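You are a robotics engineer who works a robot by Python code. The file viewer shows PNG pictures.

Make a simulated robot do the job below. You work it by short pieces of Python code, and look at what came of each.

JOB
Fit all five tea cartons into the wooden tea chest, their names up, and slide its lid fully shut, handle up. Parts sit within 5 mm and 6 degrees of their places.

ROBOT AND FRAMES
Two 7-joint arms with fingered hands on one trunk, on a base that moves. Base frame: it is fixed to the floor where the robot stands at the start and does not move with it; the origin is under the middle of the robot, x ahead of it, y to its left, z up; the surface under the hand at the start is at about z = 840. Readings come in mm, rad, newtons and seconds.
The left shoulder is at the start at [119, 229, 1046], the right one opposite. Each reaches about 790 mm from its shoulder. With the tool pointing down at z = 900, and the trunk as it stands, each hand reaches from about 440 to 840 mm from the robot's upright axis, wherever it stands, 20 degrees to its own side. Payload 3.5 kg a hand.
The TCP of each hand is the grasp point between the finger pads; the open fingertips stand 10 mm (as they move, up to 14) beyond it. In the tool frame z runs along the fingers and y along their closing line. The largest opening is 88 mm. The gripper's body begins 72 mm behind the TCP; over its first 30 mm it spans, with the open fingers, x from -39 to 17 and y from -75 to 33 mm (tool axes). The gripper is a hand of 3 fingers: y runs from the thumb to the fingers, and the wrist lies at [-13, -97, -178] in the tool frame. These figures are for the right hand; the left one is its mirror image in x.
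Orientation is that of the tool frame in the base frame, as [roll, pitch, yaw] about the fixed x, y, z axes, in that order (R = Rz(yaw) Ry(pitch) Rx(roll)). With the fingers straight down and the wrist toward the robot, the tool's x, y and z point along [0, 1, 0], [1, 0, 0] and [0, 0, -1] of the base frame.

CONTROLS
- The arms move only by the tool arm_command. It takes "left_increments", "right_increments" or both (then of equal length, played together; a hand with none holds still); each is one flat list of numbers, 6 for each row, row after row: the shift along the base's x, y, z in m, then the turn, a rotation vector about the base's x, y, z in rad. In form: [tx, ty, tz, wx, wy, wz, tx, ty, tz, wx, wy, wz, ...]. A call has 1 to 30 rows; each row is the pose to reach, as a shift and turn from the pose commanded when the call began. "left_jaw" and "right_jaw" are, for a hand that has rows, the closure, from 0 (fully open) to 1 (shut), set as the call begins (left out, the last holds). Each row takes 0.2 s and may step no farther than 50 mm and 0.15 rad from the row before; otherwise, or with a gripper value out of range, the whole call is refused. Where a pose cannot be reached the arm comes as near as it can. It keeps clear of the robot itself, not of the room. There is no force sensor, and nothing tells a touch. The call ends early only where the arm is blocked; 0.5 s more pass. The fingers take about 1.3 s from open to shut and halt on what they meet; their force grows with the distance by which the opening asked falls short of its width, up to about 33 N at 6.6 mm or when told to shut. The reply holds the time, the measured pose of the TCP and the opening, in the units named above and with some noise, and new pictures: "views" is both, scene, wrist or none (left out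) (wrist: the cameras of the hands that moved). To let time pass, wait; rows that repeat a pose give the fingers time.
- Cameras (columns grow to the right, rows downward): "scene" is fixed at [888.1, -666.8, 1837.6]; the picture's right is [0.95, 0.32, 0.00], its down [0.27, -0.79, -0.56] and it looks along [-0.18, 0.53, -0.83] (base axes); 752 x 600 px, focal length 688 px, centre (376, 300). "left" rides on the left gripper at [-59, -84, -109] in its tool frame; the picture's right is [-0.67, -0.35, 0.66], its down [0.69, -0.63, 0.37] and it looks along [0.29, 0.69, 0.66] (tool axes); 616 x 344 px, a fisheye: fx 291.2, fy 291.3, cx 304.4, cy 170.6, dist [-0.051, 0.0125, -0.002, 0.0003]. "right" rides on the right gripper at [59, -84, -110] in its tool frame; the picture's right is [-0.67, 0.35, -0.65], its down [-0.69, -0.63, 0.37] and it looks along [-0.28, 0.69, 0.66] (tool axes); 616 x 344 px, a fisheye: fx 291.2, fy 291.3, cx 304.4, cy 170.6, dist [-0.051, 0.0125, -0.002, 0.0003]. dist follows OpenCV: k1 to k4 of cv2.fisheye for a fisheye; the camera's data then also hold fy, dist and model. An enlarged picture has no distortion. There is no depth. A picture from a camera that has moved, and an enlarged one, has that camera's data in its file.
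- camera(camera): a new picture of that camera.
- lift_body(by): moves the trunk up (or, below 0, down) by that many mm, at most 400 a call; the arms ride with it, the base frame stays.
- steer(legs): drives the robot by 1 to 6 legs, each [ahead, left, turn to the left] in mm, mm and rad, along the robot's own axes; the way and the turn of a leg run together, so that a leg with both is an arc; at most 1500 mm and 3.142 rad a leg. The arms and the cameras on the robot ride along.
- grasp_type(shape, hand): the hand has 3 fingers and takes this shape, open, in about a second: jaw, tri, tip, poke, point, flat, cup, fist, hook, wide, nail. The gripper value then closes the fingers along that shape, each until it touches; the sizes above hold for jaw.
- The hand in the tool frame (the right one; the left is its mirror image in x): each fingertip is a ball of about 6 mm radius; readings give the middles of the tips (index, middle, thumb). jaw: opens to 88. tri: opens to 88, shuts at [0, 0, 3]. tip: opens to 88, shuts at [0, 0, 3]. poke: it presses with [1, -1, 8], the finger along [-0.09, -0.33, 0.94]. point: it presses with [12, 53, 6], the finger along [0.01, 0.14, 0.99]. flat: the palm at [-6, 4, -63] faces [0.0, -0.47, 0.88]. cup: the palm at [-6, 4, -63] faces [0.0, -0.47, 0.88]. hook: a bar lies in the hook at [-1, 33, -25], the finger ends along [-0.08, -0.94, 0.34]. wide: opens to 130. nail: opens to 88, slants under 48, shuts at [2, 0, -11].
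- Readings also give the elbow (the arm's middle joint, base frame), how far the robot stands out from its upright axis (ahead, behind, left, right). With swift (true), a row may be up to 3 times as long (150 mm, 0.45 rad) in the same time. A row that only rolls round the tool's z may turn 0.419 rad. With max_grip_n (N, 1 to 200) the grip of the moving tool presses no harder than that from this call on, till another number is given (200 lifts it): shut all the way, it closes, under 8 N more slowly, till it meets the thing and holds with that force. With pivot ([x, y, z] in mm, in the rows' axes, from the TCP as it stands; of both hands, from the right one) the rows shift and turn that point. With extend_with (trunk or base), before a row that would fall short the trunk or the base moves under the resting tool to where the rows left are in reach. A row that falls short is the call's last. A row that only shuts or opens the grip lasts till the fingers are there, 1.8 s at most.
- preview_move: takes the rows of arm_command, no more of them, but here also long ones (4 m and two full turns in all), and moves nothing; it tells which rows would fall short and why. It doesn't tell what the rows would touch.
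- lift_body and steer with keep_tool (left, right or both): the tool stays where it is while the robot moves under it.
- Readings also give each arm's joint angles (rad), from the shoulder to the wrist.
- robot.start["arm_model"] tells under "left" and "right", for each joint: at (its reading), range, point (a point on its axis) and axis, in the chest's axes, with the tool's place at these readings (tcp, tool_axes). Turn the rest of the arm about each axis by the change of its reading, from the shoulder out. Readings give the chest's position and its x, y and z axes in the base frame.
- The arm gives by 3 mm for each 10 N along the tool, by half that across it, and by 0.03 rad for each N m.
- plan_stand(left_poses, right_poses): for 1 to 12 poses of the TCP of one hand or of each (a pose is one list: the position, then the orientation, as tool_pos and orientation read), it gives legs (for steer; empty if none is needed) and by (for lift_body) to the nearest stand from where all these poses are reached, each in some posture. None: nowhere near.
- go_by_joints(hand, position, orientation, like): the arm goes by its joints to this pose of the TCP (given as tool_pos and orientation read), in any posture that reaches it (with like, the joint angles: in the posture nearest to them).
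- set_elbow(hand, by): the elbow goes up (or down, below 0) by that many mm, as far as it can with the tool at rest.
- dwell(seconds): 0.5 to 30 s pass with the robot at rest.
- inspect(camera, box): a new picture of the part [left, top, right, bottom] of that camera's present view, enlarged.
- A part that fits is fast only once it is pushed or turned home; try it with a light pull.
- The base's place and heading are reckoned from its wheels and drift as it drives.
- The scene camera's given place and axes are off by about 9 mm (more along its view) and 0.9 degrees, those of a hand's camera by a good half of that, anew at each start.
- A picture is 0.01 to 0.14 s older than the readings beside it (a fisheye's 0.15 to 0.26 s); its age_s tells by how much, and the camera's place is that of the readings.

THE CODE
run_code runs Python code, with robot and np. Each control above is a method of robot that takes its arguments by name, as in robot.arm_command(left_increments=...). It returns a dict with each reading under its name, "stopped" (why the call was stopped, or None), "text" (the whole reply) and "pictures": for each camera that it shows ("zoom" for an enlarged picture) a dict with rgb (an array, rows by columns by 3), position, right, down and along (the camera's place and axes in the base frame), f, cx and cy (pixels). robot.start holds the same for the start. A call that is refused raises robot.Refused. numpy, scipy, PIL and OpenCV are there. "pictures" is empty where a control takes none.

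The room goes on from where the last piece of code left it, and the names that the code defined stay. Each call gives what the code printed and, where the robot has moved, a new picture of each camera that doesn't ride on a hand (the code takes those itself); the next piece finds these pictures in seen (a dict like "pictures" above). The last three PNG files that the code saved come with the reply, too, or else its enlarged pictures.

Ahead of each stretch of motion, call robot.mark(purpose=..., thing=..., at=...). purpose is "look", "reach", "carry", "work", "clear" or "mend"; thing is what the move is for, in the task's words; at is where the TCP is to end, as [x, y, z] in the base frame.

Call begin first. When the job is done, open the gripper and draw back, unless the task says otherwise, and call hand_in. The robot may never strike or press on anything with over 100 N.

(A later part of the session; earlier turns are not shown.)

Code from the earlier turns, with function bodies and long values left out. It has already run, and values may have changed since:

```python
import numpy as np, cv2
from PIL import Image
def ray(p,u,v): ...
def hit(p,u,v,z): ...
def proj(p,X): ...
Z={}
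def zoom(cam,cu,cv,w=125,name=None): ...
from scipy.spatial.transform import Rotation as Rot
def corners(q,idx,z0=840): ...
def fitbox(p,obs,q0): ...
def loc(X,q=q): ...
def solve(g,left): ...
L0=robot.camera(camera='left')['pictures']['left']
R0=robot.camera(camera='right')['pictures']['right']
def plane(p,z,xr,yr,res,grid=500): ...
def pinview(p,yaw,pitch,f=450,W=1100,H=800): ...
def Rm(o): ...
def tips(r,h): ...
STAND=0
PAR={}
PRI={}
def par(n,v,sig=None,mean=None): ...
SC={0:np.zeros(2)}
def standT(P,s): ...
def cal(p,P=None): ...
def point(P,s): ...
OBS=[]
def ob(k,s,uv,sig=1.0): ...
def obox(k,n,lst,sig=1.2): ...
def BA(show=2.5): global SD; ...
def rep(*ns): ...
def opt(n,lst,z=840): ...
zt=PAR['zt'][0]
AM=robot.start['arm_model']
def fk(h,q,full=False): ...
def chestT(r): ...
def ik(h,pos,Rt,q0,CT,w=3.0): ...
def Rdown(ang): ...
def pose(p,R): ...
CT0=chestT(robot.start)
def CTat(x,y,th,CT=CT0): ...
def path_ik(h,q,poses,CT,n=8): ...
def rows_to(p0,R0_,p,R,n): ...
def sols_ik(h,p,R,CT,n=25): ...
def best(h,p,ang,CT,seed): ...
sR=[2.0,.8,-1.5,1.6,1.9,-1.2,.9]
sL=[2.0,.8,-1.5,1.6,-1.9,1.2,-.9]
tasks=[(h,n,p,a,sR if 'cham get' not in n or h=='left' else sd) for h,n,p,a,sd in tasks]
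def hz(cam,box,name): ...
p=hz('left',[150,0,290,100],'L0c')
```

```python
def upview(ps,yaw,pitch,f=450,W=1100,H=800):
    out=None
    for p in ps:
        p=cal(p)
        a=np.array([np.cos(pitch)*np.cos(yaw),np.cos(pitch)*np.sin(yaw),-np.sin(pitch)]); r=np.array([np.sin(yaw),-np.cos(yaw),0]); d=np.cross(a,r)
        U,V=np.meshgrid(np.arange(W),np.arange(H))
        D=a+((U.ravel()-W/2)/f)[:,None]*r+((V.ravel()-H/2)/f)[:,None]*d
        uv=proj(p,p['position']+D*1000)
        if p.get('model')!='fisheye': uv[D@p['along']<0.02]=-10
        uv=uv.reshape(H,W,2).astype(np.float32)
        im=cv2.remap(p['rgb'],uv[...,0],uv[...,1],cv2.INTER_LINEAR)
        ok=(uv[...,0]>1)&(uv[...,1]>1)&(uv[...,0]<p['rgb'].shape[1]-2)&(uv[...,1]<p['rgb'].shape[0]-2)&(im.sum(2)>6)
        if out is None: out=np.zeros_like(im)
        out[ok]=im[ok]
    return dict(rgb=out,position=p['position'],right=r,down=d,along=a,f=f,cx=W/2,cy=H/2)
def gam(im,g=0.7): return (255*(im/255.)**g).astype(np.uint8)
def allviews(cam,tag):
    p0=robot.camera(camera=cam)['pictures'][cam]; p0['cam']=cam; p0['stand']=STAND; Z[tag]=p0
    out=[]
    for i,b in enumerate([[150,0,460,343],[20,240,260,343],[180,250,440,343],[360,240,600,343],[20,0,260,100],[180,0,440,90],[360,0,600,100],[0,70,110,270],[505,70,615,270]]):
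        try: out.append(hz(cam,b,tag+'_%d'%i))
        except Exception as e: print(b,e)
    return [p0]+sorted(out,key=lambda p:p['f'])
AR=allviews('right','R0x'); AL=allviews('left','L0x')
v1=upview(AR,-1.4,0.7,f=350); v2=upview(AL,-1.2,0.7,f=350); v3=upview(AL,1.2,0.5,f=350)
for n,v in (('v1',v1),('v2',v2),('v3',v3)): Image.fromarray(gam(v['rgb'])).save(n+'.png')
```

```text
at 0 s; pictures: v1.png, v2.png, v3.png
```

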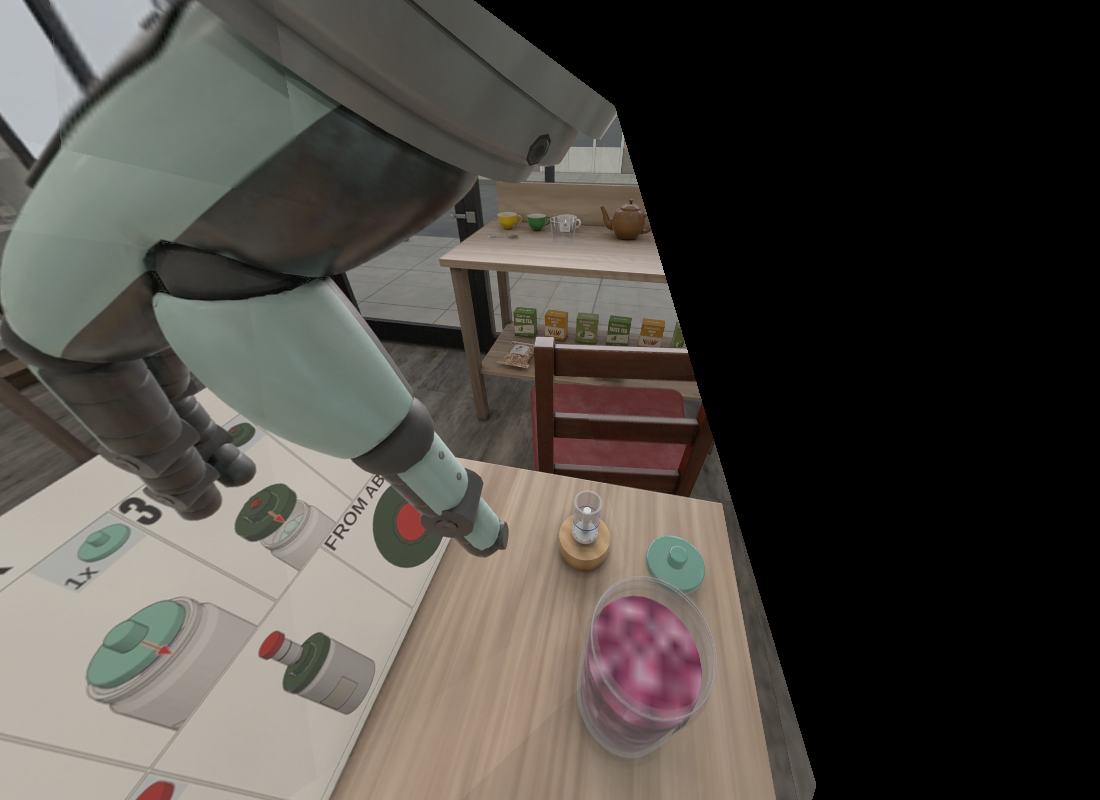

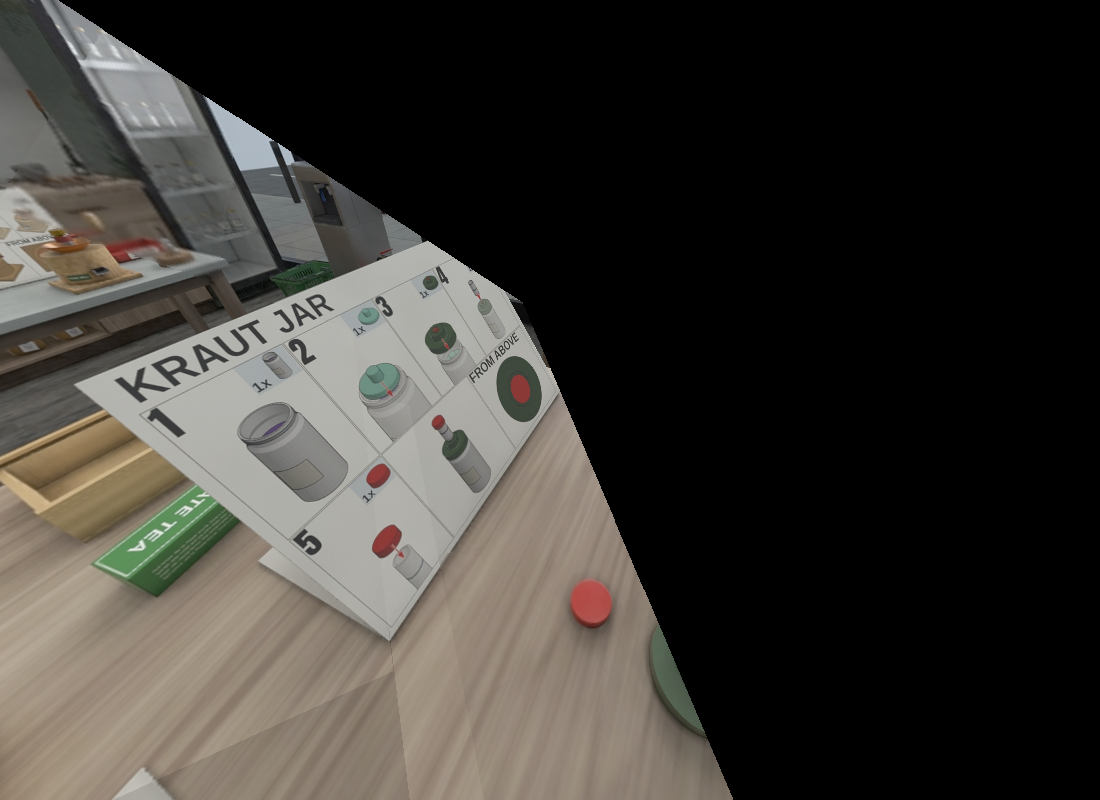

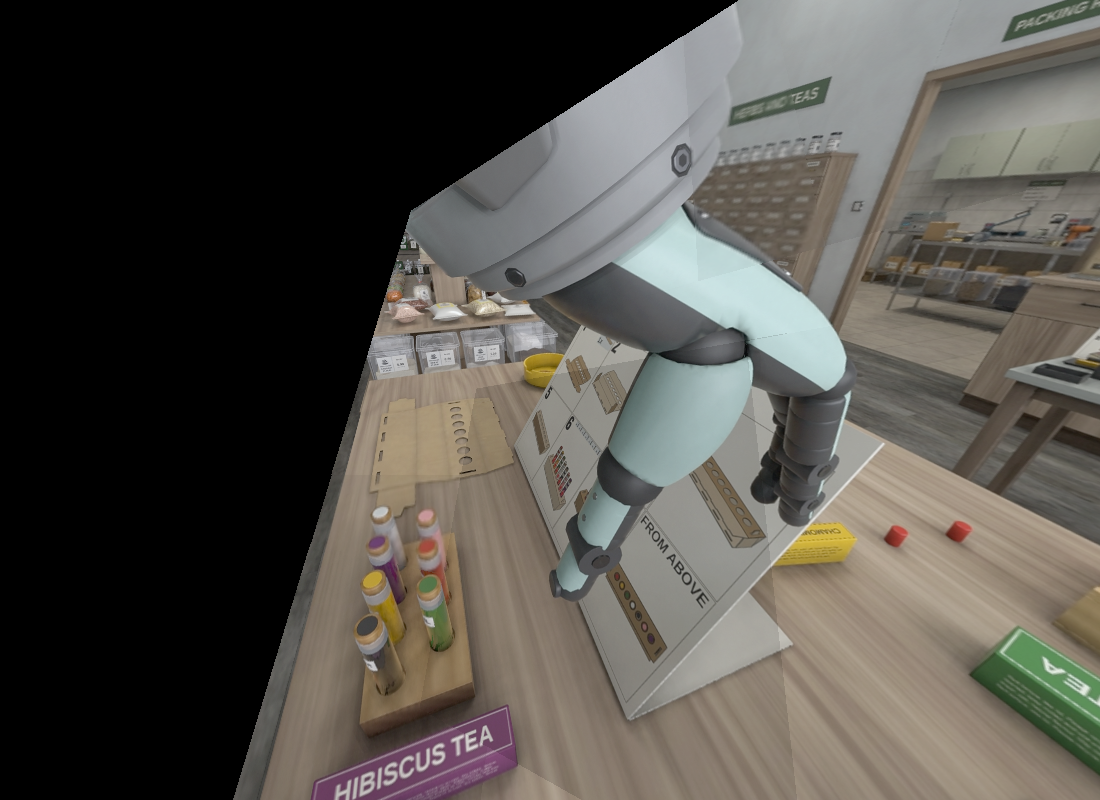

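```python
r=robot.inspect(camera='scene',box=[500,0,752,110]); p=r['pictures']['zoom']; p['cam']='scene';p['stand']=0; Z['S_top']=p
Image.fromarray(gam(p['rgb'],0.55)).save('a.png')
v4=upview(AR,1.0,0.35,f=700); Image.fromarray(gam(v4['rgb'])).save('v4.png')
v5=upview(AL,1.3,0.35,f=900); Image.fromarray(gam(v5['rgb'])).save('v5.png')
```

```text
at 0 s; pictures: a.png, v4.png, v5.png
```

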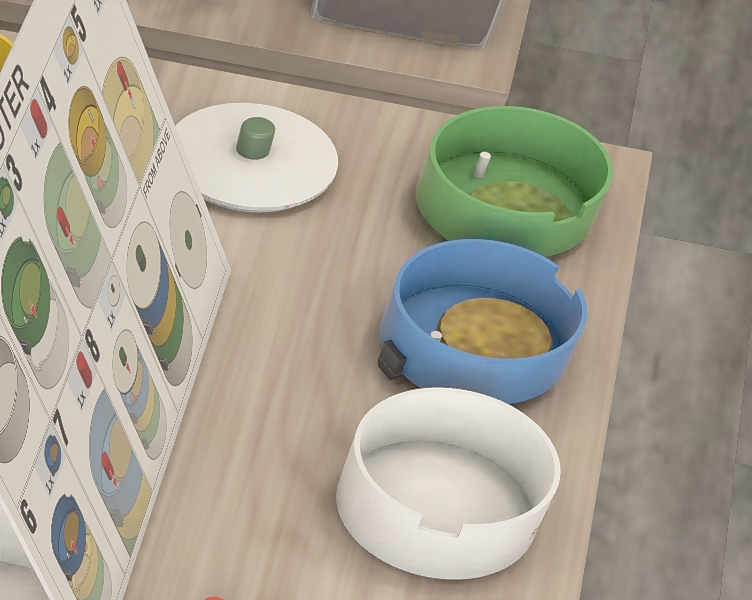

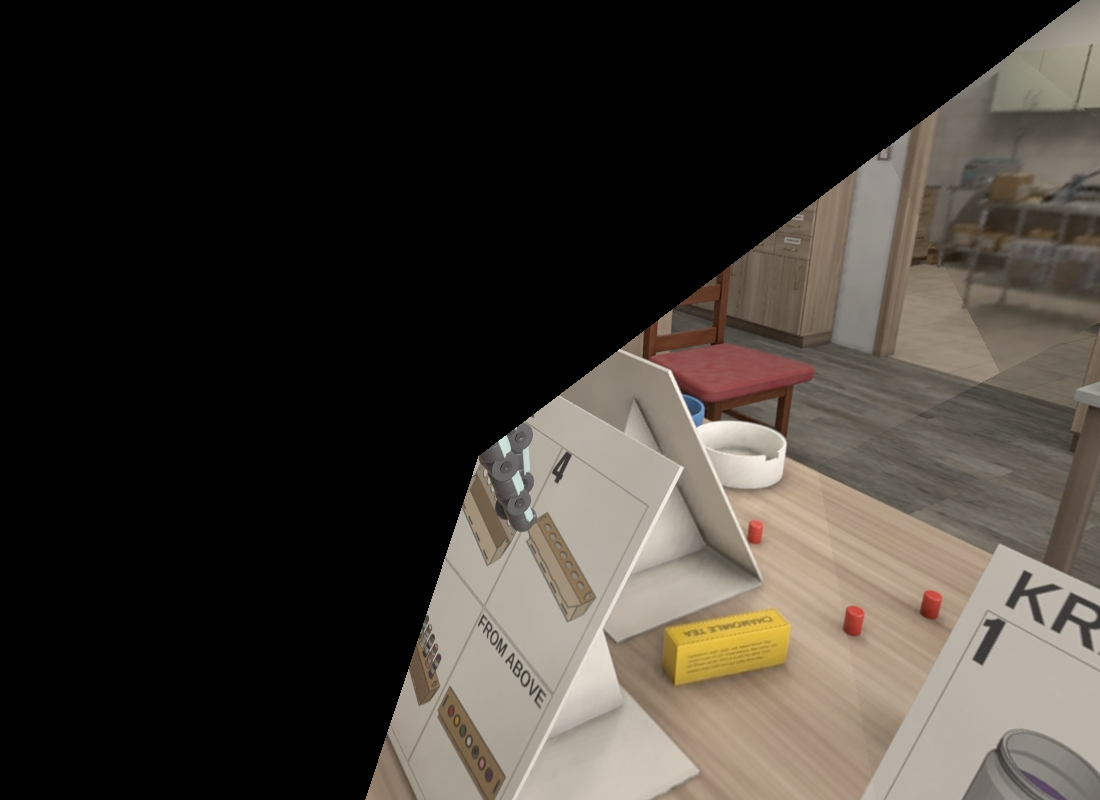

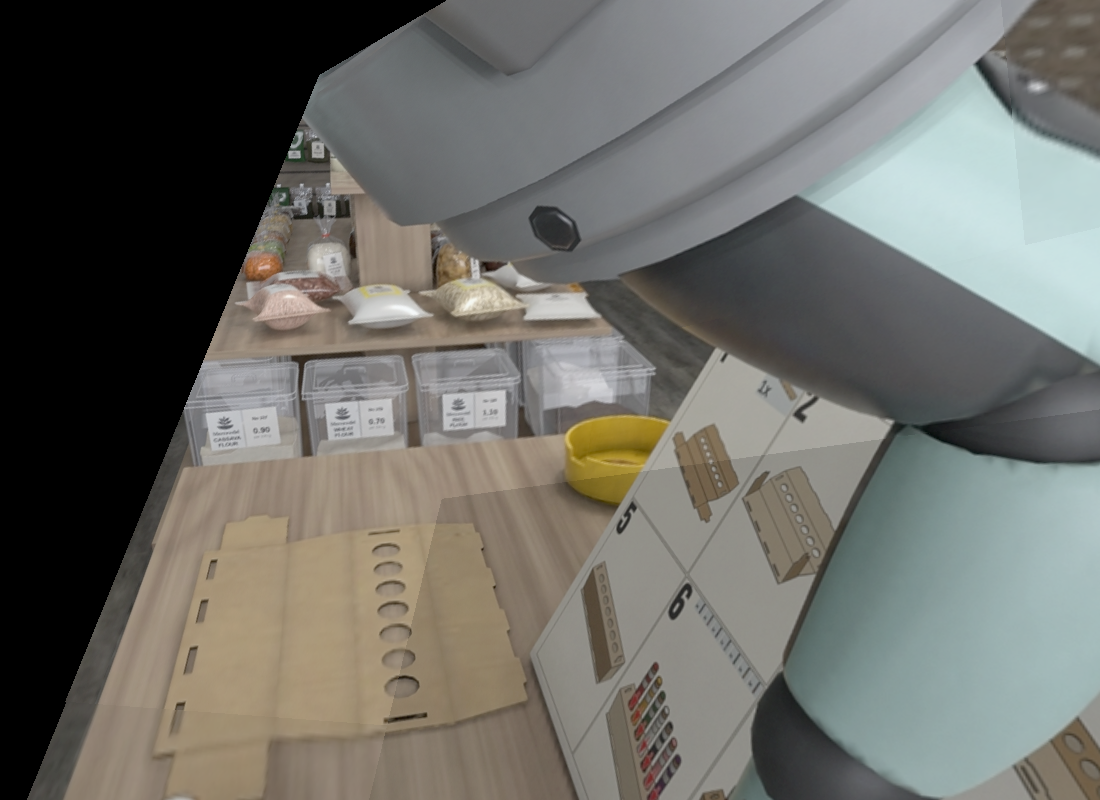

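```python
c=cal(Z['S_top'])
for z in (0,60,100,150): print(z,'shelf',hit(c,505,108,z),hit(c,510,92,z),hit(c,160,30,z))
print('table corner',hit(c,652,153,zt), hit(v5,184,467,zt))
for z in (440,470): print('chair2 seat',z,hit(v4,814,372,z),hit(v4,718,395,z),hit(v4,652,360,z),hit(v4,720,345,z))
for z in (450,500,550,600,650,700): print('shelf top',z,hit(v5,207,358,z),hit(v5,618,335,z))
for z in (850,900): print('chair1 top',z,hit(v1,543,342,z),hit(v1,690,352,z))
print('chair1 seat',hit(v1,533,388,460),hit(v1,682,392,460))
def tri(obs):
    A=np.zeros((3,3));b=np.zeros(3)
    for p,uv in obs:
        d=ray(p,*uv); M=np.eye(3)-np.outer(d,d); A+=M; b+=M@p['position']
    return np.linalg.solve(A,b)
print('far table corner',tri([(cal(Z['R0c']),(39,20)),(cal(Z['L0c']),(312,420))]))
print('orange',tri([(cal(Z['R0c']),(118,103)),(cal(Z['L0c']),(376,296))]))
print('cabinet',hit(v4,805,345,0),hit(v4,890,355,0))
```

```text
0 shelf [1221.35 2222.86    0.  ] [1224.95 2264.25    0.  ] [ 708.74 2280.62    0.  ]
60 shelf [1210.61 2128.65   60.  ] [1214.09 2168.7    60.  ] [ 714.68 2184.53   60.  ]
100 shelf [1203.45 2065.84  100.  ] [1206.86 2104.99  100.  ] [ 718.64 2120.47  100.  ]
150 shelf [1194.5  1987.33  150.  ] [1197.81 2025.36  150.  ] [ 723.59 2040.4   150.  ]
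table corner [1183.25  874.88  840.78] [205.89 928.81 840.78]
chair2 seat 440 [2640.87 1458.97  440.  ] [2124.43 1469.37  440.  ] [2209.77 1930.57  440.  ] [2618.65 1944.31  440.  ]
chair2 seat 470 [2559.09 1400.19  470.  ] [2060.99 1410.22  470.  ] [2143.31 1855.03  470.  ] [2537.66 1868.28  470.  ]
shelf top 450 [  53.56 2667.21  450.  ] [1289.19 2577.02  450.  ]
shelf top 500 [  72.23 2496.26  500.  ] [1229.07 2411.82  500.  ]
shelf top 550 [  90.9 2325.3  550. ] [1168.95 2246.61  550.  ]
shelf top 600 [ 109.57 2154.35  600.  ] [1108.84 2081.41  600.  ]
shelf top 650 [ 128.23 1983.4   650.  ] [1048.72 1916.21  650.  ]
shelf top 700 [ 146.9  1812.44  700.  ] [ 988.6  1751.01  700.  ]
chair1 top 850 [ 480.06 -913.48  850.  ] [ 138.5  -927.26  850.  ]
chair1 top 900 [ 463.84 -830.81  900.  ] [ 161.6  -843.01  900.  ]
chair1 seat [  581.43 -1218.79   460.  ] [   24.61 -1290.15   460.  ]
far table corner [2265.68  456.62  739.83]
orange [2234.    197.6   782.03]
cabinet [4294.21 2746.18    0.  ] [4558.83 2289.45    0.  ]
at 0 s; pictures: none, as the robot has not moved
```

```python
LAST=dict(robot.start); CMD={}
def upd(r):
    global LAST
    LAST={**LAST,**{k:v for k,v in r.items() if k!='pictures'}}
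    if r.get('stopped'): print('STOPPED',r['stopped'])
    return r
def meas(h): return np.array(LAST[h+'_tool_pos'],float),Rm(LAST[h+'_orientation'])
def cur(h): return CMD.get(h) or meas(h)
def toRep(p,R=None):   # true -> robot's reported frame
    Rs,t=standT(PAR,STAND); return (Rs.T@(np.array(p,float)-t), None if R is None else Rs.T@R)
def toTrue(p,R=None):
    Rs,t=standT(PAR,STAND); return (Rs@np.array(p,float)+t, None if R is None else Rs@R)
def traj(h,wps,v=35.,w=0.11,vend=None,blend=0):
    p0,R0_=cur(h); P=[p0]; Rs=[R0_]
    for p,R in wps: P.append(np.array(p,float)); Rs.append(Rs[-1] if R is None else R)
    pts=[];rv=[];acc=np.zeros(3)
    dense=[(p0,R0_)]; T=[0]
    for i in range(len(P)-1):
        r_=Rot.from_matrix(Rs[i+1]@Rs[i].T).as_rotvec(); vi=v[i] if hasattr(v,'__len__') else v
        d=max(np.linalg.norm(P[i+1]-P[i])/vi,np.linalg.norm(r_)/w,1e-3)
        for s in np.linspace(0,1,41)[1:]:
            dense.append((P[i]+(P[i+1]-P[i])*s,Rot.from_rotvec(r_*s).as_matrix()@Rs[i])); T.append(T[-1]+d/40)
    T=np.array(T); n=int(np.ceil(T[-1]+1.0)) if T[-1]>1.5 else int(np.ceil(T[-1]))
    wt=np.ones(n)
    if n>2: wt[0]=wt[-1]=0.5
    ts=np.cumsum(wt)/wt.sum()*T[-1]; out=[]
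    DP=np.array([d[0] for d in dense])
    for t in ts:
        i=min(np.searchsorted(T,t-1e-9),len(T)-1); out.append((np.array([np.interp(t,T,DP[:,k]) for k in range(3)]),dense[i][1]))
    out[-1]=dense[-1]
    return out
def rows(h,tr):
    p0,R0_=cur(h); return [float(x) for p,R in tr for x in np.r_[(p-p0)/1000,Rot.from_matrix(R@R0_.T).as_rotvec()]]
def play(trs,jaw={},preview=False,**kw):
    n=max(len(t) for t in trs.values()); a={}
    for h,t in trs.items():
        a[h+'_increments']=rows(h,t+[t[-1]]*(n-len(t)))
        if h in jaw and not preview: a[h+'_jaw']=float(jaw[h])
    if preview: print(n,'rows:',robot.preview_move(**a)['text']); return
    r=upd(robot.arm_command(**a,**kw))
    for h,t in trs.items():
        p,R=meas(h); e=p-t[-1][0]; er=np.degrees(Rot.from_matrix(R@t[-1][1].T).as_rotvec())
        print(h,'at',p,'err',e,er,'grip',LAST[h+'_grip_width'],'q',np.array(LAST[h+'_joint angles']))
        CMD[h]=t[-1] if (not r.get('stopped') and np.linalg.norm(e)<6) else None
    return r
def mv(h,wps,jaw=None,v=35.,w=0.11,preview=False,hold=0,**kw):   # waypoints in the TRUE frame
    t=traj(h,[toRep(p,R) for p,R in wps],v,w); t+= [t[-1]]*hold
    return play({h:t},{} if jaw is None else {h:jaw},preview,**kw)
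def grip(h,jaw,**kw): return play({h:[cur(h)]},{h:jaw},**kw)
def jw(mm): return float(np.clip(1-mm/88.,0,1))
def newstand(sig=(4,4,.006)):
    global STAND
    xy=np.array(LAST['robot x, y, heading'][:2]); Rs,t=standT(PAR,STAND); e=(Rs@np.r_[xy,0]+t)[:2]-xy; th=PAR['s%d'%STAND][2]
    STAND+=1; SC[STAND]=xy; par('s%d'%STAND,[e[0],e[1],th],sig); CMD.clear()
def mark(purpose,thing,at): robot.mark(purpose=purpose,thing=thing,at=[float(x) for x in at])
mark('reach','mint tea carton',[257.6,37.6,877])
r=upd(robot.steer(legs=[[-250,0,0]])); print(r['text']); newstand()
```

```text
clock: 2.4
left_tool_pos: [183.8, 50.4, 1124.9]
left_orientation: [-3.139, -0.002, 1.567]
left_grip_width: 87.7
left_shape: jaw
left_fingertips: [[-4.8, 49.1, 1.8], [9.5, 49.9, 2.7], [-0.3, -50.3, 0.9]]
left_joint angles: [2.627, 1.063, -1.367, 1.97, 2.445, -1.99, 2.142]
left_elbow: [55.3, 348.8, 1254.7]
right_tool_pos: [172.2, -250.8, 1183.8]
right_orientation: [-3.138, -0.001, 1.569]
right_grip_width: 87.7
right_shape: jaw
right_fingertips: [[4.8, 48.9, 1.8], [-8.7, 51.1, 3.2], [0.2, -49.4, 1.3]]
right_joint angles: [2.525, 1.595, -1.171, 1.944, -2.124, 2.288, -3.012]
right_elbow: [-27.3, -475.6, 1195.5]
trunk travel left (down, up): [-114.0, 340.0]
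robot x, y, heading: [-246.5, -0.1, -0.001]
stands out: [496.0, 249.0, 403.0, 539.0]
chest position: [-184.5, -1.0, 1024.8]
chest axes: [[0.9529, -0.0034, -0.3031], [0.0038, 1.0, 0.0007], [0.3031, -0.0018, 0.953]]
at 2 s; pictures: scene
```

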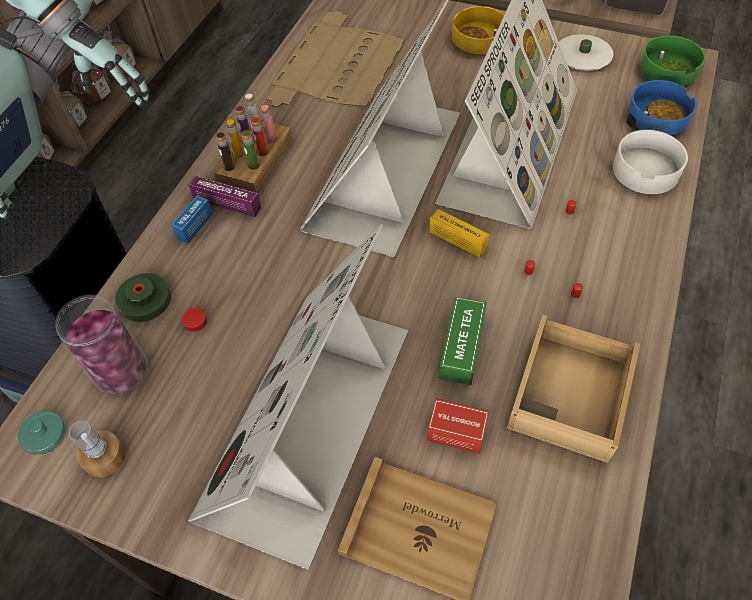

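```python
def sz(cu,cv,w,name):
    p=zoom('scene',cu,cv,w,name); p['cam']='scene'; p['stand']=0; return p
p=sz(130,104,260,'S_back'); Image.fromarray(gam(p['rgb'],0.55)).save('a.png')
p=sz(100,300,200,'S_base'); Image.fromarray(gam(p['rgb'],0.55)).save('b.png')
def hzat(cam,X,wdeg,name):
    p0=robot.camera(camera=cam)['pictures'][cam]; p0['cam']=cam; p0['stand']=STAND
    u,v=proj(cal(p0),X)[0]; d=np.radians(wdeg)*291/2
    b=[max(0,u-d),max(0,v-d),min(616,u+d),min(344,v+d)]
    print(cam,'centre',round(u),round(v))
    p=hz(cam,b,name); p['pose']='e_%s_%d'%(cam,int(LAST['clock']*10))
    if p['pose'] not in PAR: par(p['pose'],np.zeros(6),[.5,.5,.5,.0015,.0015,.0015])
    return p
def draw(k,boxes=(),extra=(),name=None,g=0.8,scale=1):
    p=cal(Z[k]); im=gam(p['rgb'],g).copy()
    if scale!=1: im=cv2.resize(im,None,fx=scale,fy=scale,interpolation=cv2.INTER_CUBIC)
    for b in boxes:
        for i in (-1,1):
            for j in (-1,1):
                for kk in (0,1):
                    u,v=(proj(p,point(PAR,('box',b,(i,j,kk))))[0]+.5)*scale-.5
                    if abs(u)<3000 and abs(v)<3000: cv2.drawMarker(im,(int(round(u)),int(round(v))),(0,255,0) if kk else (0,255,255),cv2.MARKER_CROSS,7,1)
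    for X in extra:
        u,v=(proj(p,X)[0]+.5)*scale-.5; cv2.drawMarker(im,(int(round(u)),int(round(v))),(255,0,0),cv2.MARKER_CROSS,7,1)
    Image.fromarray(im).save((name or k)+'.png')
hzat('left',[280,80,865],34,'L1'); draw('L1',['mint','hib'])
```

```text
left centre 385 229
at 2 s; pictures: a.png, b.png, L1.png
```

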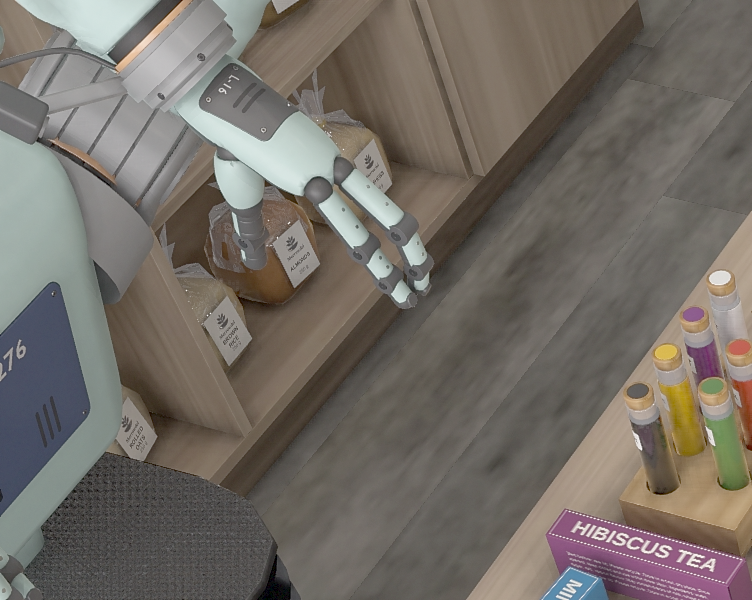

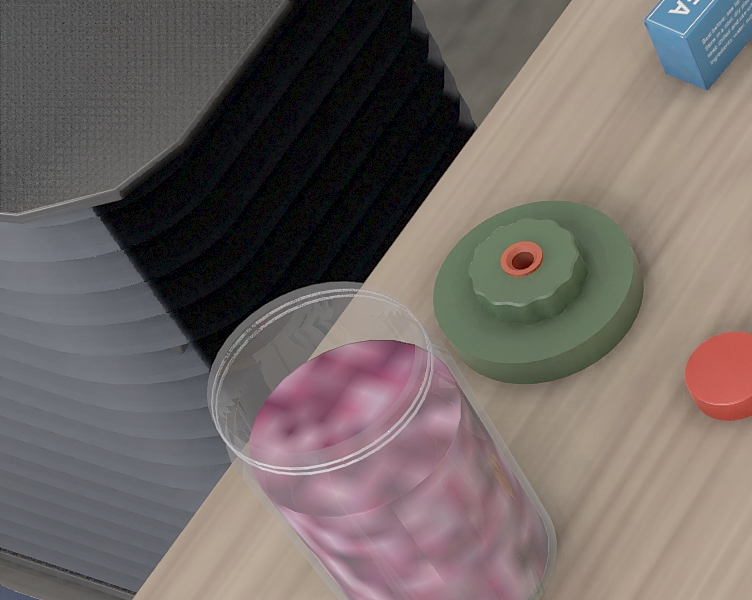

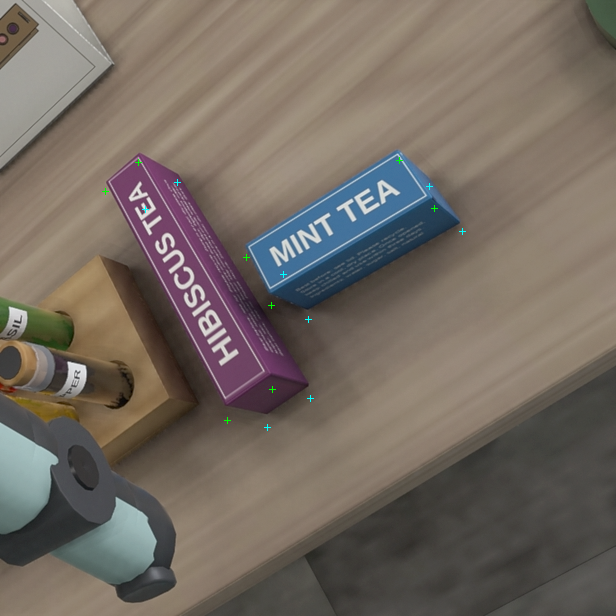

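```python
obox('L1','hib',[((1,1,1),(106,182)),((1,-1,1),(139,152)),((-1,1,1),(226,403)),((-1,-1,1),(271,373)),((-1,-1,0),(309,385)),((-1,1,0),(266,414))])
obox('L1','mint',[((1,-1,1),(247,244)),((1,1,1),(271,293)),((-1,-1,1),(400,150)),((-1,1,1),(433,197)),((-1,1,0),(461,222)),((1,1,0),(307,309))])
opt('k2bot',[('L1',(114,63))])
BA(); rep('c_scene','c_left','c_right','zt','Hc','s1','p_mint','d_mint','p_hib','d_hib')
c=cal(Z['S_back']); print('shelf base',hit(c,250,497,0),hit(c,643,35,0),'edge',hit(c,220,472,100),hit(c,640,3,100))
```

```text
rms 0.5897676854380839
c_scene [ 1.09 -0.52 -8.43  0.75 -1.09  1.27] +- [3.54 2.5  5.24 0.13 0.16 0.19]
c_left [ 5.51 -3.13 -2.06 -0.25  0.09  0.55] +- [1.37 2.62 1.41 0.2  0.14 0.2 ]
c_right [-3.02  6.64  9.14 -0.32  0.31 -0.77] +- [2.64 1.86 1.94 0.2  0.22 0.23]
zt [841.15] +- [2.76]
Hc [40.67] +- [0.34]
s1 [-3.55 -0.34  0.37] +- [1.61 1.98 0.18]
p_mint [258.38  36.28  81.38] +- [2.12 2.32 0.3 ]
d_mint [81.87 25.66] +- [0.53 0.34]
p_hib [292.64 109.54  -2.87] +- [2.11 2.54 0.27]
d_hib [137.58  25.96] +- [0.8  0.33]
shelf base [-795.41  753.98    0.  ] [-745.49 1842.37    0.  ] edge [-764.66  704.2   100.  ] [-698.   1781.55  100.  ]
at 2 s; pictures: none, as the robot has not moved
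```

```python
pm=PAR['p_mint']; Rg=Rdown(np.degrees(pm[2])-90)
mv('left',[([pm[0],pm[1],925],Rg)],jaw=jw(52))
print(LAST['left_fingertips'],LAST['left_elbow'],LAST['chest position'])
hzat('left',[270,50,875],62,'L2'); draw('L2',['mint','hib'],extra=[toTrue(t)[0] for t in tips(LAST,'left')])
sz(205,195,125,'S2'); draw('S2',extra=[toTrue(t)[0] for t in tips(LAST,'left')])
```

```text
left at [261.7  34.4 927.2] err [-0.46  1.05  2.2 ] [-0.16  0.12 -0.16] grip 52.4 q [ 2.06  0.96 -1.39  2.11  1.72 -1.67  2.03]
[[-5.6, 31.3, 4.3], [9.2, 32.2, 3.4], [-0.3, -32.8, 2.8]] [142.8, 352.0, 1132.7] [-184.0, -0.9, 1024.8]
left centre 331 247
at 5 s; pictures: scene, L2.png, S2.png
```

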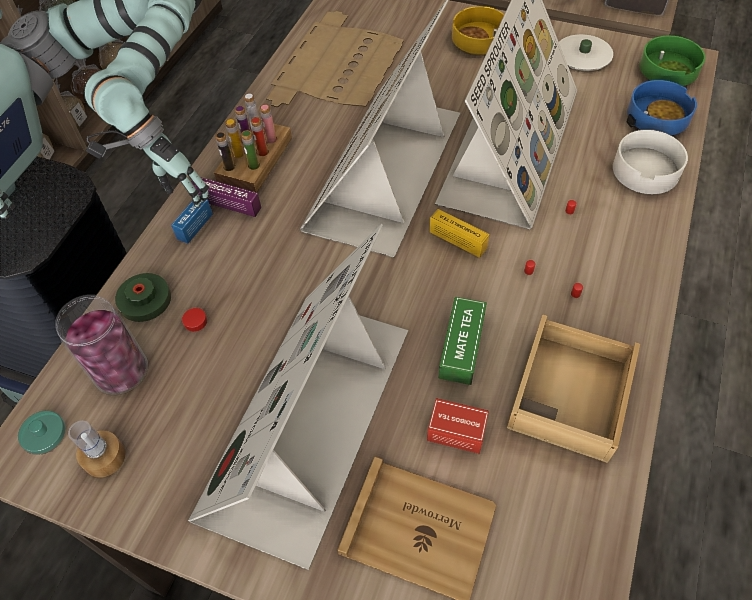

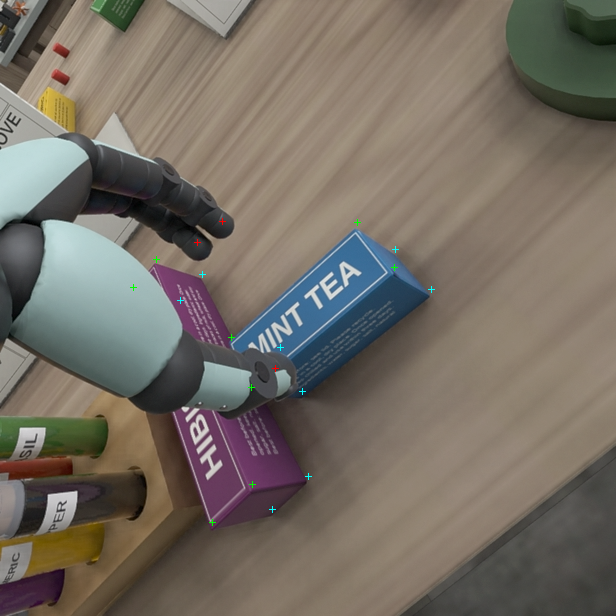

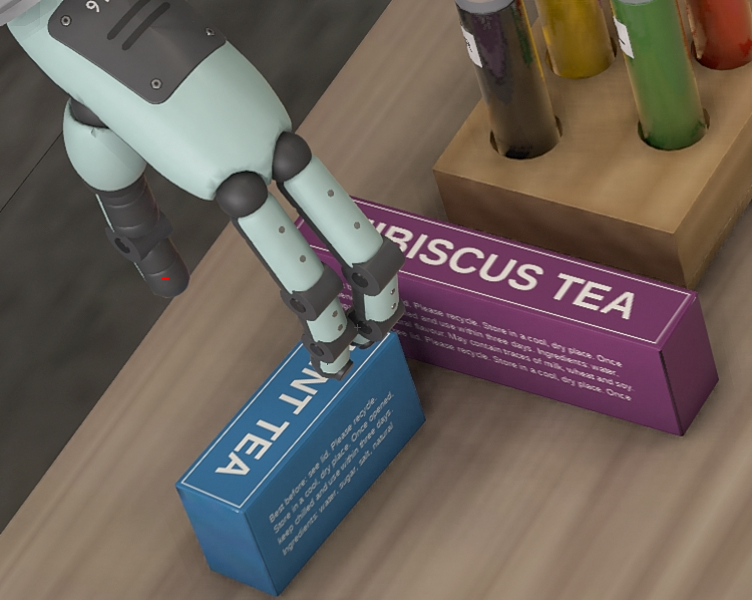

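```python
from scipy.ndimage import map_coordinates, gaussian_filter
HUE={'mint':(103,10,70),'hib':(160,14,60),'mate':(58,18,60),'roo':(2,6,120),'cham':(23,5,175)}
def cmask(rgb,n):
    hsv=cv2.cvtColor(cv2.GaussianBlur(rgb,(0,0),0.7),cv2.COLOR_RGB2HSV).astype(float); h0,dh,s0=HUE[n.split('#')[0]]
    return ((np.abs((hsv[...,0]-h0+90)%180-90)<dh)&(hsv[...,1]>s0)).astype(float)
EDG=[]   # (picture, specA, specB, points Nx2, sigma)
def boxpts(P,n):
    return {(i,j,k):point(P,('box',n,(i,j,k))) for i in (-1,1) for j in (-1,1) for k in (0,1)}
def sil_edges(p,n):
    C=boxpts(PAR,n); cen=np.mean(list(C.values()),0); vals=[(-1,1),(-1,1),(0,1)]
    vis={}
    for ax in range(3):
        for v in vals[ax]:
            fc=np.mean([X for i,X in C.items() if i[ax]==v],0); vis[ax,v]=(fc-cen)@(p['position']-fc)>0
    out=[]
    for a in C:
        for b in C:
            d=[i for i in range(3) if a[i]!=b[i]]
            if len(d)==1 and a<b:
                f=[vis[ax,a[ax]] for ax in range(3) if ax!=d[0]]
                if f[0]!=f[1]: out.append((a,b,C[a],C[b]))
    return out,cen
def linefit(pts,tol=0.8):
    pts=np.array(pts); best=None
    for i in range(len(pts)):
        for j in range(i+2,len(pts)):
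            t=pts[j]-pts[i]; t/=np.linalg.norm(t); d=np.abs((pts-pts[i])@np.array([-t[1],t[0]])); m=d<tol
            if best is None or m.sum()>best.sum(): best=m
    if best is None or best.sum()<5: return None
    q=pts[best]; c=q.mean(0); t=np.linalg.svd(q-c)[2][0]; s=(q-c)@t
    return np.array([c+t*np.percentile(s,10),c+t*np.percentile(s,90)]),best.sum()
def autobox(k,n,r=10,sig=0.7,skip=(),only=None,maxang=4):
    EDG[:]=[e for e in EDG if not(e[0]==k and e[1][0]=='box' and e[1][1]==n)]
    p=cal(Z[k]); rgb=p['rgb']; M=cmask(rgb,n); lab=gaussian_filter(cv2.cvtColor(rgb,cv2.COLOR_RGB2LAB).astype(float),(0.8,0.8,0)); Hh,Ww=M.shape
    es,cen=sil_edges(p,n); cu=proj(p,cen)[0]; ts=np.arange(-r-3,r+3.01,0.25)
    for a,b,A,Bq in es:
        if (a,b) in skip or (only is not None and not only(a,b)): continue
        ua,ub=proj(p,[A,Bq]); L=np.linalg.norm(ub-ua)
        if L<14: continue
        t=(ub-ua)/L; nn=np.array([-t[1],t[0]]); nn*=np.sign(nn@(ua-cu)); pts=[]
        for s in np.linspace(0.1,0.9,int(np.clip(L/4,8,36))):
            c=ua+(ub-ua)*s; xy=c+ts[:,None]*nn
            if xy.min()<1 or xy[:,0].max()>Ww-2 or xy[:,1].max()>Hh-2: continue
            m=map_coordinates(M,[xy[:,1],xy[:,0]],order=1)>0.5
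            if m[-6:].any() or m.sum()<6: continue
            i=np.nonzero(m)[0][-1]
            pr=np.stack([map_coordinates(lab[...,ch_],[xy[:,1],xy[:,0]],order=1) for ch_ in range(3)],1)*[0.6,1,1]
            g=np.linalg.norm(np.gradient(pr,axis=0),axis=1); lo,hi=max(i-8,0),min(i+8,len(ts)); w=g[lo:hi]**3
            pts.append(c+nn*(ts[lo:hi]@w/w.sum()))
        f=linefit(pts) if len(pts)>=5 else None
        if f is None: continue
        d=f[0][1]-f[0][0]; ang=np.degrees(np.arccos(abs(d@t)/np.linalg.norm(d)))
        if ang<maxang: EDG.append((k,('box',n,a),('box',n,b),f[0],sig*(1 if a[2] or b[2] else 1.5)))
def BA(show=2.5,free=None):
    names=list(PAR) if free is None else list(free); sz_=[len(PAR[n]) for n in names]; off=np.r_[0,np.cumsum(sz_)]
    un=lambda x:{**PAR,**{n:x[off[i]:off[i+1]] for i,n in enumerate(names)}}
    class T(dict):
        def __getitem__(s,k): s.used.add(k); return dict.__getitem__(s,k)
    def one(P,C,o):
        k=o[0]
        if k not in C: C[k]=cal(Z[k],P)
        if len(o)==4: return (proj(C[k],point(P,o[1]))[0]-o[2])/o[3]
        ua,ub=proj(C[k],[point(P,o[1]),point(P,o[2])]); t=(ub-ua)/np.linalg.norm(ub-ua)
        return (o[3]-ua)@np.array([-t[1],t[0]])/o[4]
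    dep=[]; items=[]
    for o in OBS+EDG:
        P=T(PAR); P.used=set(); one(P,{},o)
        if P.used&set(names): dep.append(P.used); items.append(o)
    pri=[n for n in PRI if n in names]
    def res(x):
        P=un(x); C={}
        return np.concatenate([one(P,C,o) for o in items]+[(P[n]-PRI[n][0])/PRI[n][1] for n in pri])
    def jac(x):
        r0=res(x); J=np.zeros((len(r0),len(x))); ro=2*len(items)
        for i,n in enumerate(names):
            ids=[j for j,d in enumerate(dep) if n in d]
            for c in range(sz_[i]):
                x2=x.copy(); x2[off[i]+c]+=1e-5; P=un(x2); C={}
                for j in ids: J[2*j:2*j+2,off[i]+c]=(one(P,C,items[j])-r0[2*j:2*j+2])/1e-5
        for n in pri:
            i=names.index(n)
            for c in range(sz_[i]): J[ro,off[i]+c]=1/PRI[n][1][c]; ro+=1
        return J
    x=np.concatenate([PAR[n] for n in names])
    for it in range(6):
        r=res(x); J=jac(x); w=np.ones(len(r)); w[:2*len(items)]=1/np.sqrt(1+(r[:2*len(items)]/(2 if it>1 else 20))**2)
        A=J.T@(J*w[:,None]); sc=1/np.sqrt(np.diag(A)+1e-9); Ai=np.linalg.inv(A*sc*sc[:,None]+1e-10*np.eye(len(x)))*sc*sc[:,None]
        dx=-Ai@(J.T@(w*r)); x=x+dx
        if it>2 and np.abs(dx/np.sqrt(np.diag(Ai))).max()<0.05: break
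    PAR.update({k:v.copy() for k,v in un(x).items()})
    SD.update({n:np.sqrt(np.diag(Ai))[off[i]:off[i+1]] for i,n in enumerate(names)})
    e=res(x)[:2*len(items)].reshape(-1,2); print('rms',round(np.sqrt((e**2).mean()),2),'n',len(items))
    for o,ee in zip(items,e):
        if np.abs(ee).max()>show: print('  big',o[0],[s[1:] if s[0]!='fn' else s[2] for s in o[1:len(o)-2]],ee*o[-1])
def drawe(k,boxes=(),extra=(),scale=1.5):
    draw(k,boxes,extra,scale=scale); im=np.array(Image.open(k+'.png'))
    for e in EDG:
        if e[0]==k:
            for u,v in (e[3]+.5)*scale-.5: cv2.circle(im,(int(round(u)),int(round(v))),3,(255,255,0),1)
    Image.fromarray(im).save(k+'.png')
import time; t0=time.time()
for k,ns in (('L2',['mint','hib']),('L1',['mint','hib']),('near',['mint','hib']),('mate',['mate']),('roo',['roo']),('cham',['cham']),('L0a',['mate'])):
    for n in ns: autobox(k,n,r=12 if k=='L2' else 5)
for o in OBS[:]:
    if o[1][0]=='box' and o[1][1]!='chest' and o[3]<2: OBS[OBS.index(o) if False else [id(x) for x in OBS].index(id(o))]=(o[0],o[1],o[2],2.0)
opt('k1bot',[('L2',(224,38),1.5)]); opt('k2base',[('L2',(114,113),1.5)]); opt('peg1',[('L2',(61.5,50.5))]); opt('peg2',[('L2',(60,76))])
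T=tips(LAST,'left')
ob('S2',('fix',T[2],STAND),(167,275),5); ob('S2',('fix',T[0],STAND),(327,357),8)
for t,uv in zip(T,[(222,223),(197,245),(278,373)]): ob('L2',('fix',t,STAND),uv,4)
BA(); rep('c_scene','c_left','c_right','zt','Hc','s1','p_mint','d_mint','p_hib','d_hib','d_mate','d_roo','d_cham'); print(time.time()-t0)
drawe('L2',['mint','hib'])
```

```text
rms 0.48 n 160
c_scene [ 1.27 -0.54 -7.47  0.75 -1.1   1.31] +- [2.93 1.91 3.38 0.09 0.13 0.16]
c_left [ 5.25 -3.82 -2.   -0.31  0.14  0.57] +- [0.79 1.02 1.   0.14 0.11 0.15]
c_right [-2.91  6.32  9.18 -0.35  0.31 -0.81] +- [1.91 1.54 1.59 0.17 0.19 0.19]
zt [841.04] +- [1.1]
Hc [40.97] +- [0.22]
s1 [-2.93 -0.11  0.21] +- [0.87 1.43 0.11]
p_mint [258.52  36.16  81.43] +- [0.94 1.2  0.25]
d_mint [81.85 26.27] +- [0.28 0.2 ]
p_hib [292.76 109.3   -2.89] +- [0.99 1.2  0.21]
d_hib [137.64  25.97] +- [0.44 0.21]
d_mate [138.19  54.47] +- [0.49 0.24]
d_roo [82.39 54.31] +- [0.28 0.28]
d_cham [109.99  26.31] +- [0.37 0.28]
2.620481014251709
at 5 s; pictures: L2.png
```

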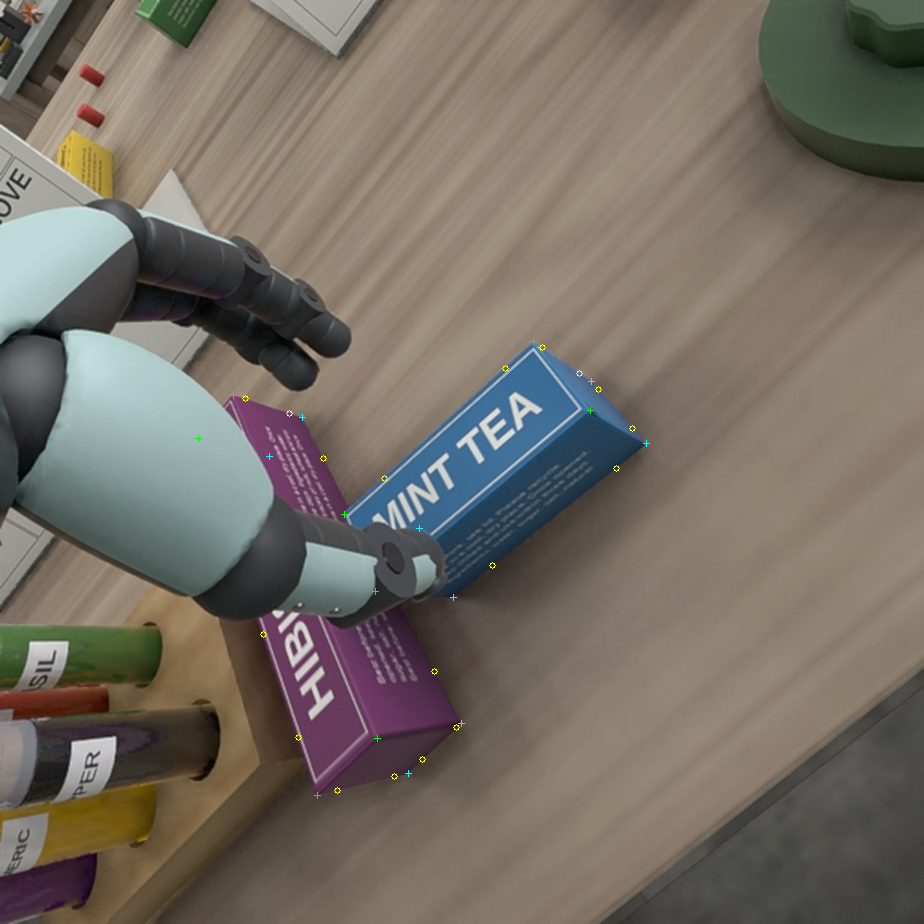

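```python
for i in range(3):
    r=robot.camera(camera='left'); p=r['pictures']['left']; print(p['position'],p['along'],[k for k in r if k not in('pictures',)])
print(Z['L2']['position'])
def cam_in_tool(p,h):
    P_,R_=meas(h); Rc=np.stack([p['right'],p['down'],p['along']],1); return R_.T@(p['position']-P_),R_.T@Rc
np.set_printoptions(precision=4)
print(cam_in_tool(p,'left'))
for h,p0 in (('left',L0),('right',R0)):
    P_=np.array(robot.start[h+'_tool_pos']);R_=Rm(robot.start[h+'_orientation']); print(h,R_.T@(p0['position']-P_)); print(R_.T@np.stack([p0['right'],p0['down'],p0['along']],1))
    m=fk(h,robot.start[h+'_joint angles']); print('fk',CT0[0]@m[0]+CT0[1]-P_)
np.set_printoptions(precision=2)
```

```text
[ 170.2  -10.3 1036. ] [ 0.73  0.17 -0.66] ['stopped', 'text', 'taken']
[ 170.2  -10.3 1036. ] [ 0.73  0.17 -0.66] ['stopped', 'text', 'taken']
[ 170.2  -10.3 1036. ] [ 0.73  0.17 -0.66] ['stopped', 'text', 'taken']
[ 170.2  -10.3 1036. ]
(array([ -59.0159,  -83.3946, -108.4908]), array([[-0.6699,  0.6851,  0.2862],
       [-0.3481, -0.6303,  0.694 ],
       [ 0.6559,  0.3653,  0.6607]]))
left [ -59.183   -83.6957 -109.2834]
[[-0.6698  0.6854  0.2857]
 [-0.3467 -0.6289  0.6959]
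 [ 0.6566  0.367   0.6588]]
fk [-4.3778  2.0089  3.3839]
right [  60.2237  -82.6136 -110.6113]
[[-0.671  -0.6846 -0.2847]
 [ 0.348  -0.6297  0.6945]
 [-0.6548  0.3669  0.6608]]
fk [-4.2699  3.1454  2.8079]
at 5 s; pictures: none, as the robot has not moved
```

```python
MS={'left':[],'right':[]}
for h,p0 in (('left',L0),('right',R0)):
    P_=np.array(robot.start[h+'_tool_pos']);R_=Rm(robot.start[h+'_orientation']); MS[h].append((R_.T@(p0['position']-P_),R_.T@np.stack([p0['right'],p0['down'],p0['along']],1)))
_seenclock={}
def mount(h):
    Mx=np.diag([-1,1,1.]); o='left' if h=='right' else 'right'
    ps=[m[0] for m in MS[h]]+[Mx@m[0] for m in MS[o]]; Rs=[m[1] for m in MS[h]]+[Mx@m[1]@Mx for m in MS[o]]
    U,_,Vt=np.linalg.svd(np.mean(Rs,0)); return np.mean(ps,0),U@Vt
def toolcam(h,p=None):
    if p is None:
        p=robot.camera(camera=h)['pictures'][h]
        if _seenclock.get(h)!=LAST['clock']: MS[h].append(cam_in_tool(p,h)); _seenclock[h]=LAST['clock']
    mp,mR=mount(h); U,_,Vt=np.linalg.svd(np.stack([p['right'],p['down'],p['along']],1)); R=U@Vt@mR.T
    return p['position']-R@mp,R
def sync(h):
    CMD[h]=toolcam(h); p,R=toTrue(*CMD[h]); print(h,'true tcp',p,'yaw',round(np.degrees(np.arctan2(R[1,1],R[0,1])),2),'z axis',R[:,2]*57.3); return p,R
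print(CMD['left'][0]); sync('left'); print(CMD['left'][0])
pm=PAR['p_mint']; Rg=Rdown(np.degrees(pm[2])-90)
mv('left',[([pm[0],pm[1],878.3],Rg)],v=22)
sync('left')
```

```text
[262.16  33.35 925.  ]
left true tcp [258.43  36.73 926.18] yaw -8.93 z axis [ -0.17  -0.11 -57.3 ]
[261.49  35.   926.18]
left at [261.2  32.9 879.8] err [-0.38 -1.53  1.5 ] [ 0.07 -0.33  0.25] grip 52.4 q [ 1.98  0.92 -1.44  2.14  1.57 -1.65  2.1 ]
left true tcp [257.28  35.51 879.08] yaw -8.39 z axis [  0.3    0.16 -57.3 ]
at 6 s; pictures: scene
```

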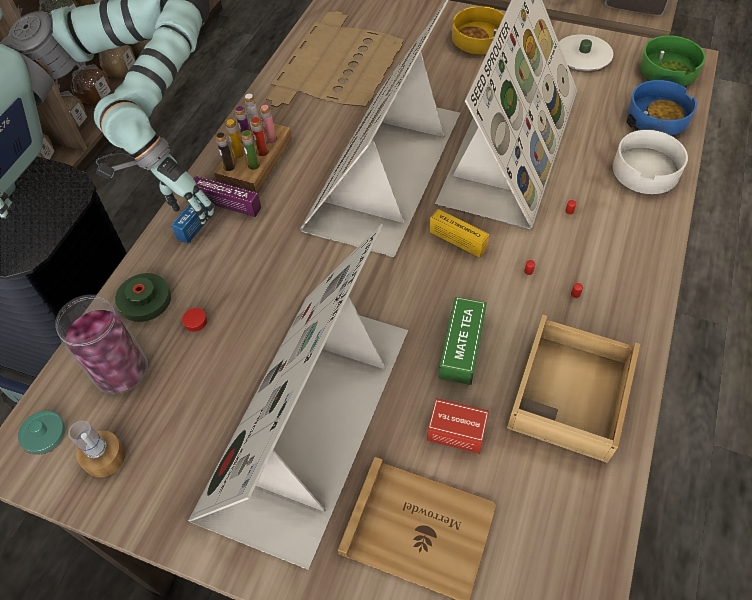

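```python
r=play({'left':[toRep([pm[0],pm[1],878.3],Rg)]*2},{'left':1.0},max_grip_n=14)
print(r['text']); sync('left')
hzat('left',[258,36,868],50,'L3'); draw('L3',['mint'],scale=1.5)
sz(200,205,125,'S3'); draw('S3',['mint'])
```

```text
left at [262.3  33.7 878.4] err [ 0.72 -0.73  0.1 ] [-0.13  0.29  0.19] grip 35.2 q [ 1.97  0.92 -1.44  2.13  1.58 -1.64  2.08]
clock: 7.3
left_tool_pos: [262.3, 33.7, 878.4]
left_orientation: [-3.137, 0.003, 1.421]
left_grip_width: 35.2
left_shape: jaw
left_fingertips: [[-5.4, 23.5, 4.3], [9.6, 22.0, 3.1], [-0.2, -24.7, 2.9]]
left_joint angles: [1.97, 0.923, -1.436, 2.131, 1.576, -1.644, 2.084]
left_elbow: [150.6, 347.7, 1101.1]
right_tool_pos: [171.8, -250.8, 1184.1]
right_orientation: [-3.138, -0.001, 1.569]
right_grip_width: 87.7
right_shape: jaw
right_fingertips: [[4.8, 48.9, 1.8], [-8.7, 51.1, 3.2], [0.2, -49.4, 1.3]]
right_joint angles: [2.527, 1.597, -1.171, 1.946, -2.124, 2.29, -3.012]
right_elbow: [-27.3, -475.6, 1195.5]
left joints allow a turn about the tool's z of: [2.443, -1.571]
trunk travel left (down, up): [-114.0, 340.0]
robot x, y, heading: [-246.3, -0.1, -0.001]
stands out: [564.0, 249.0, 408.0, 539.0]
chest position: [-183.2, -0.7, 1026.5]
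chest axes: [[0.9528, -0.0033, -0.3035], [0.0038, 1.0, 0.0008], [0.3035, -0.0019, 0.9528]]
left true tcp [260.32  34.91 879.28] yaw -8.42 z axis [ -0.21  -0.11 -57.3 ]
left centre 315 239
at 8 s; pictures: scene, L3.png, S3.png
```

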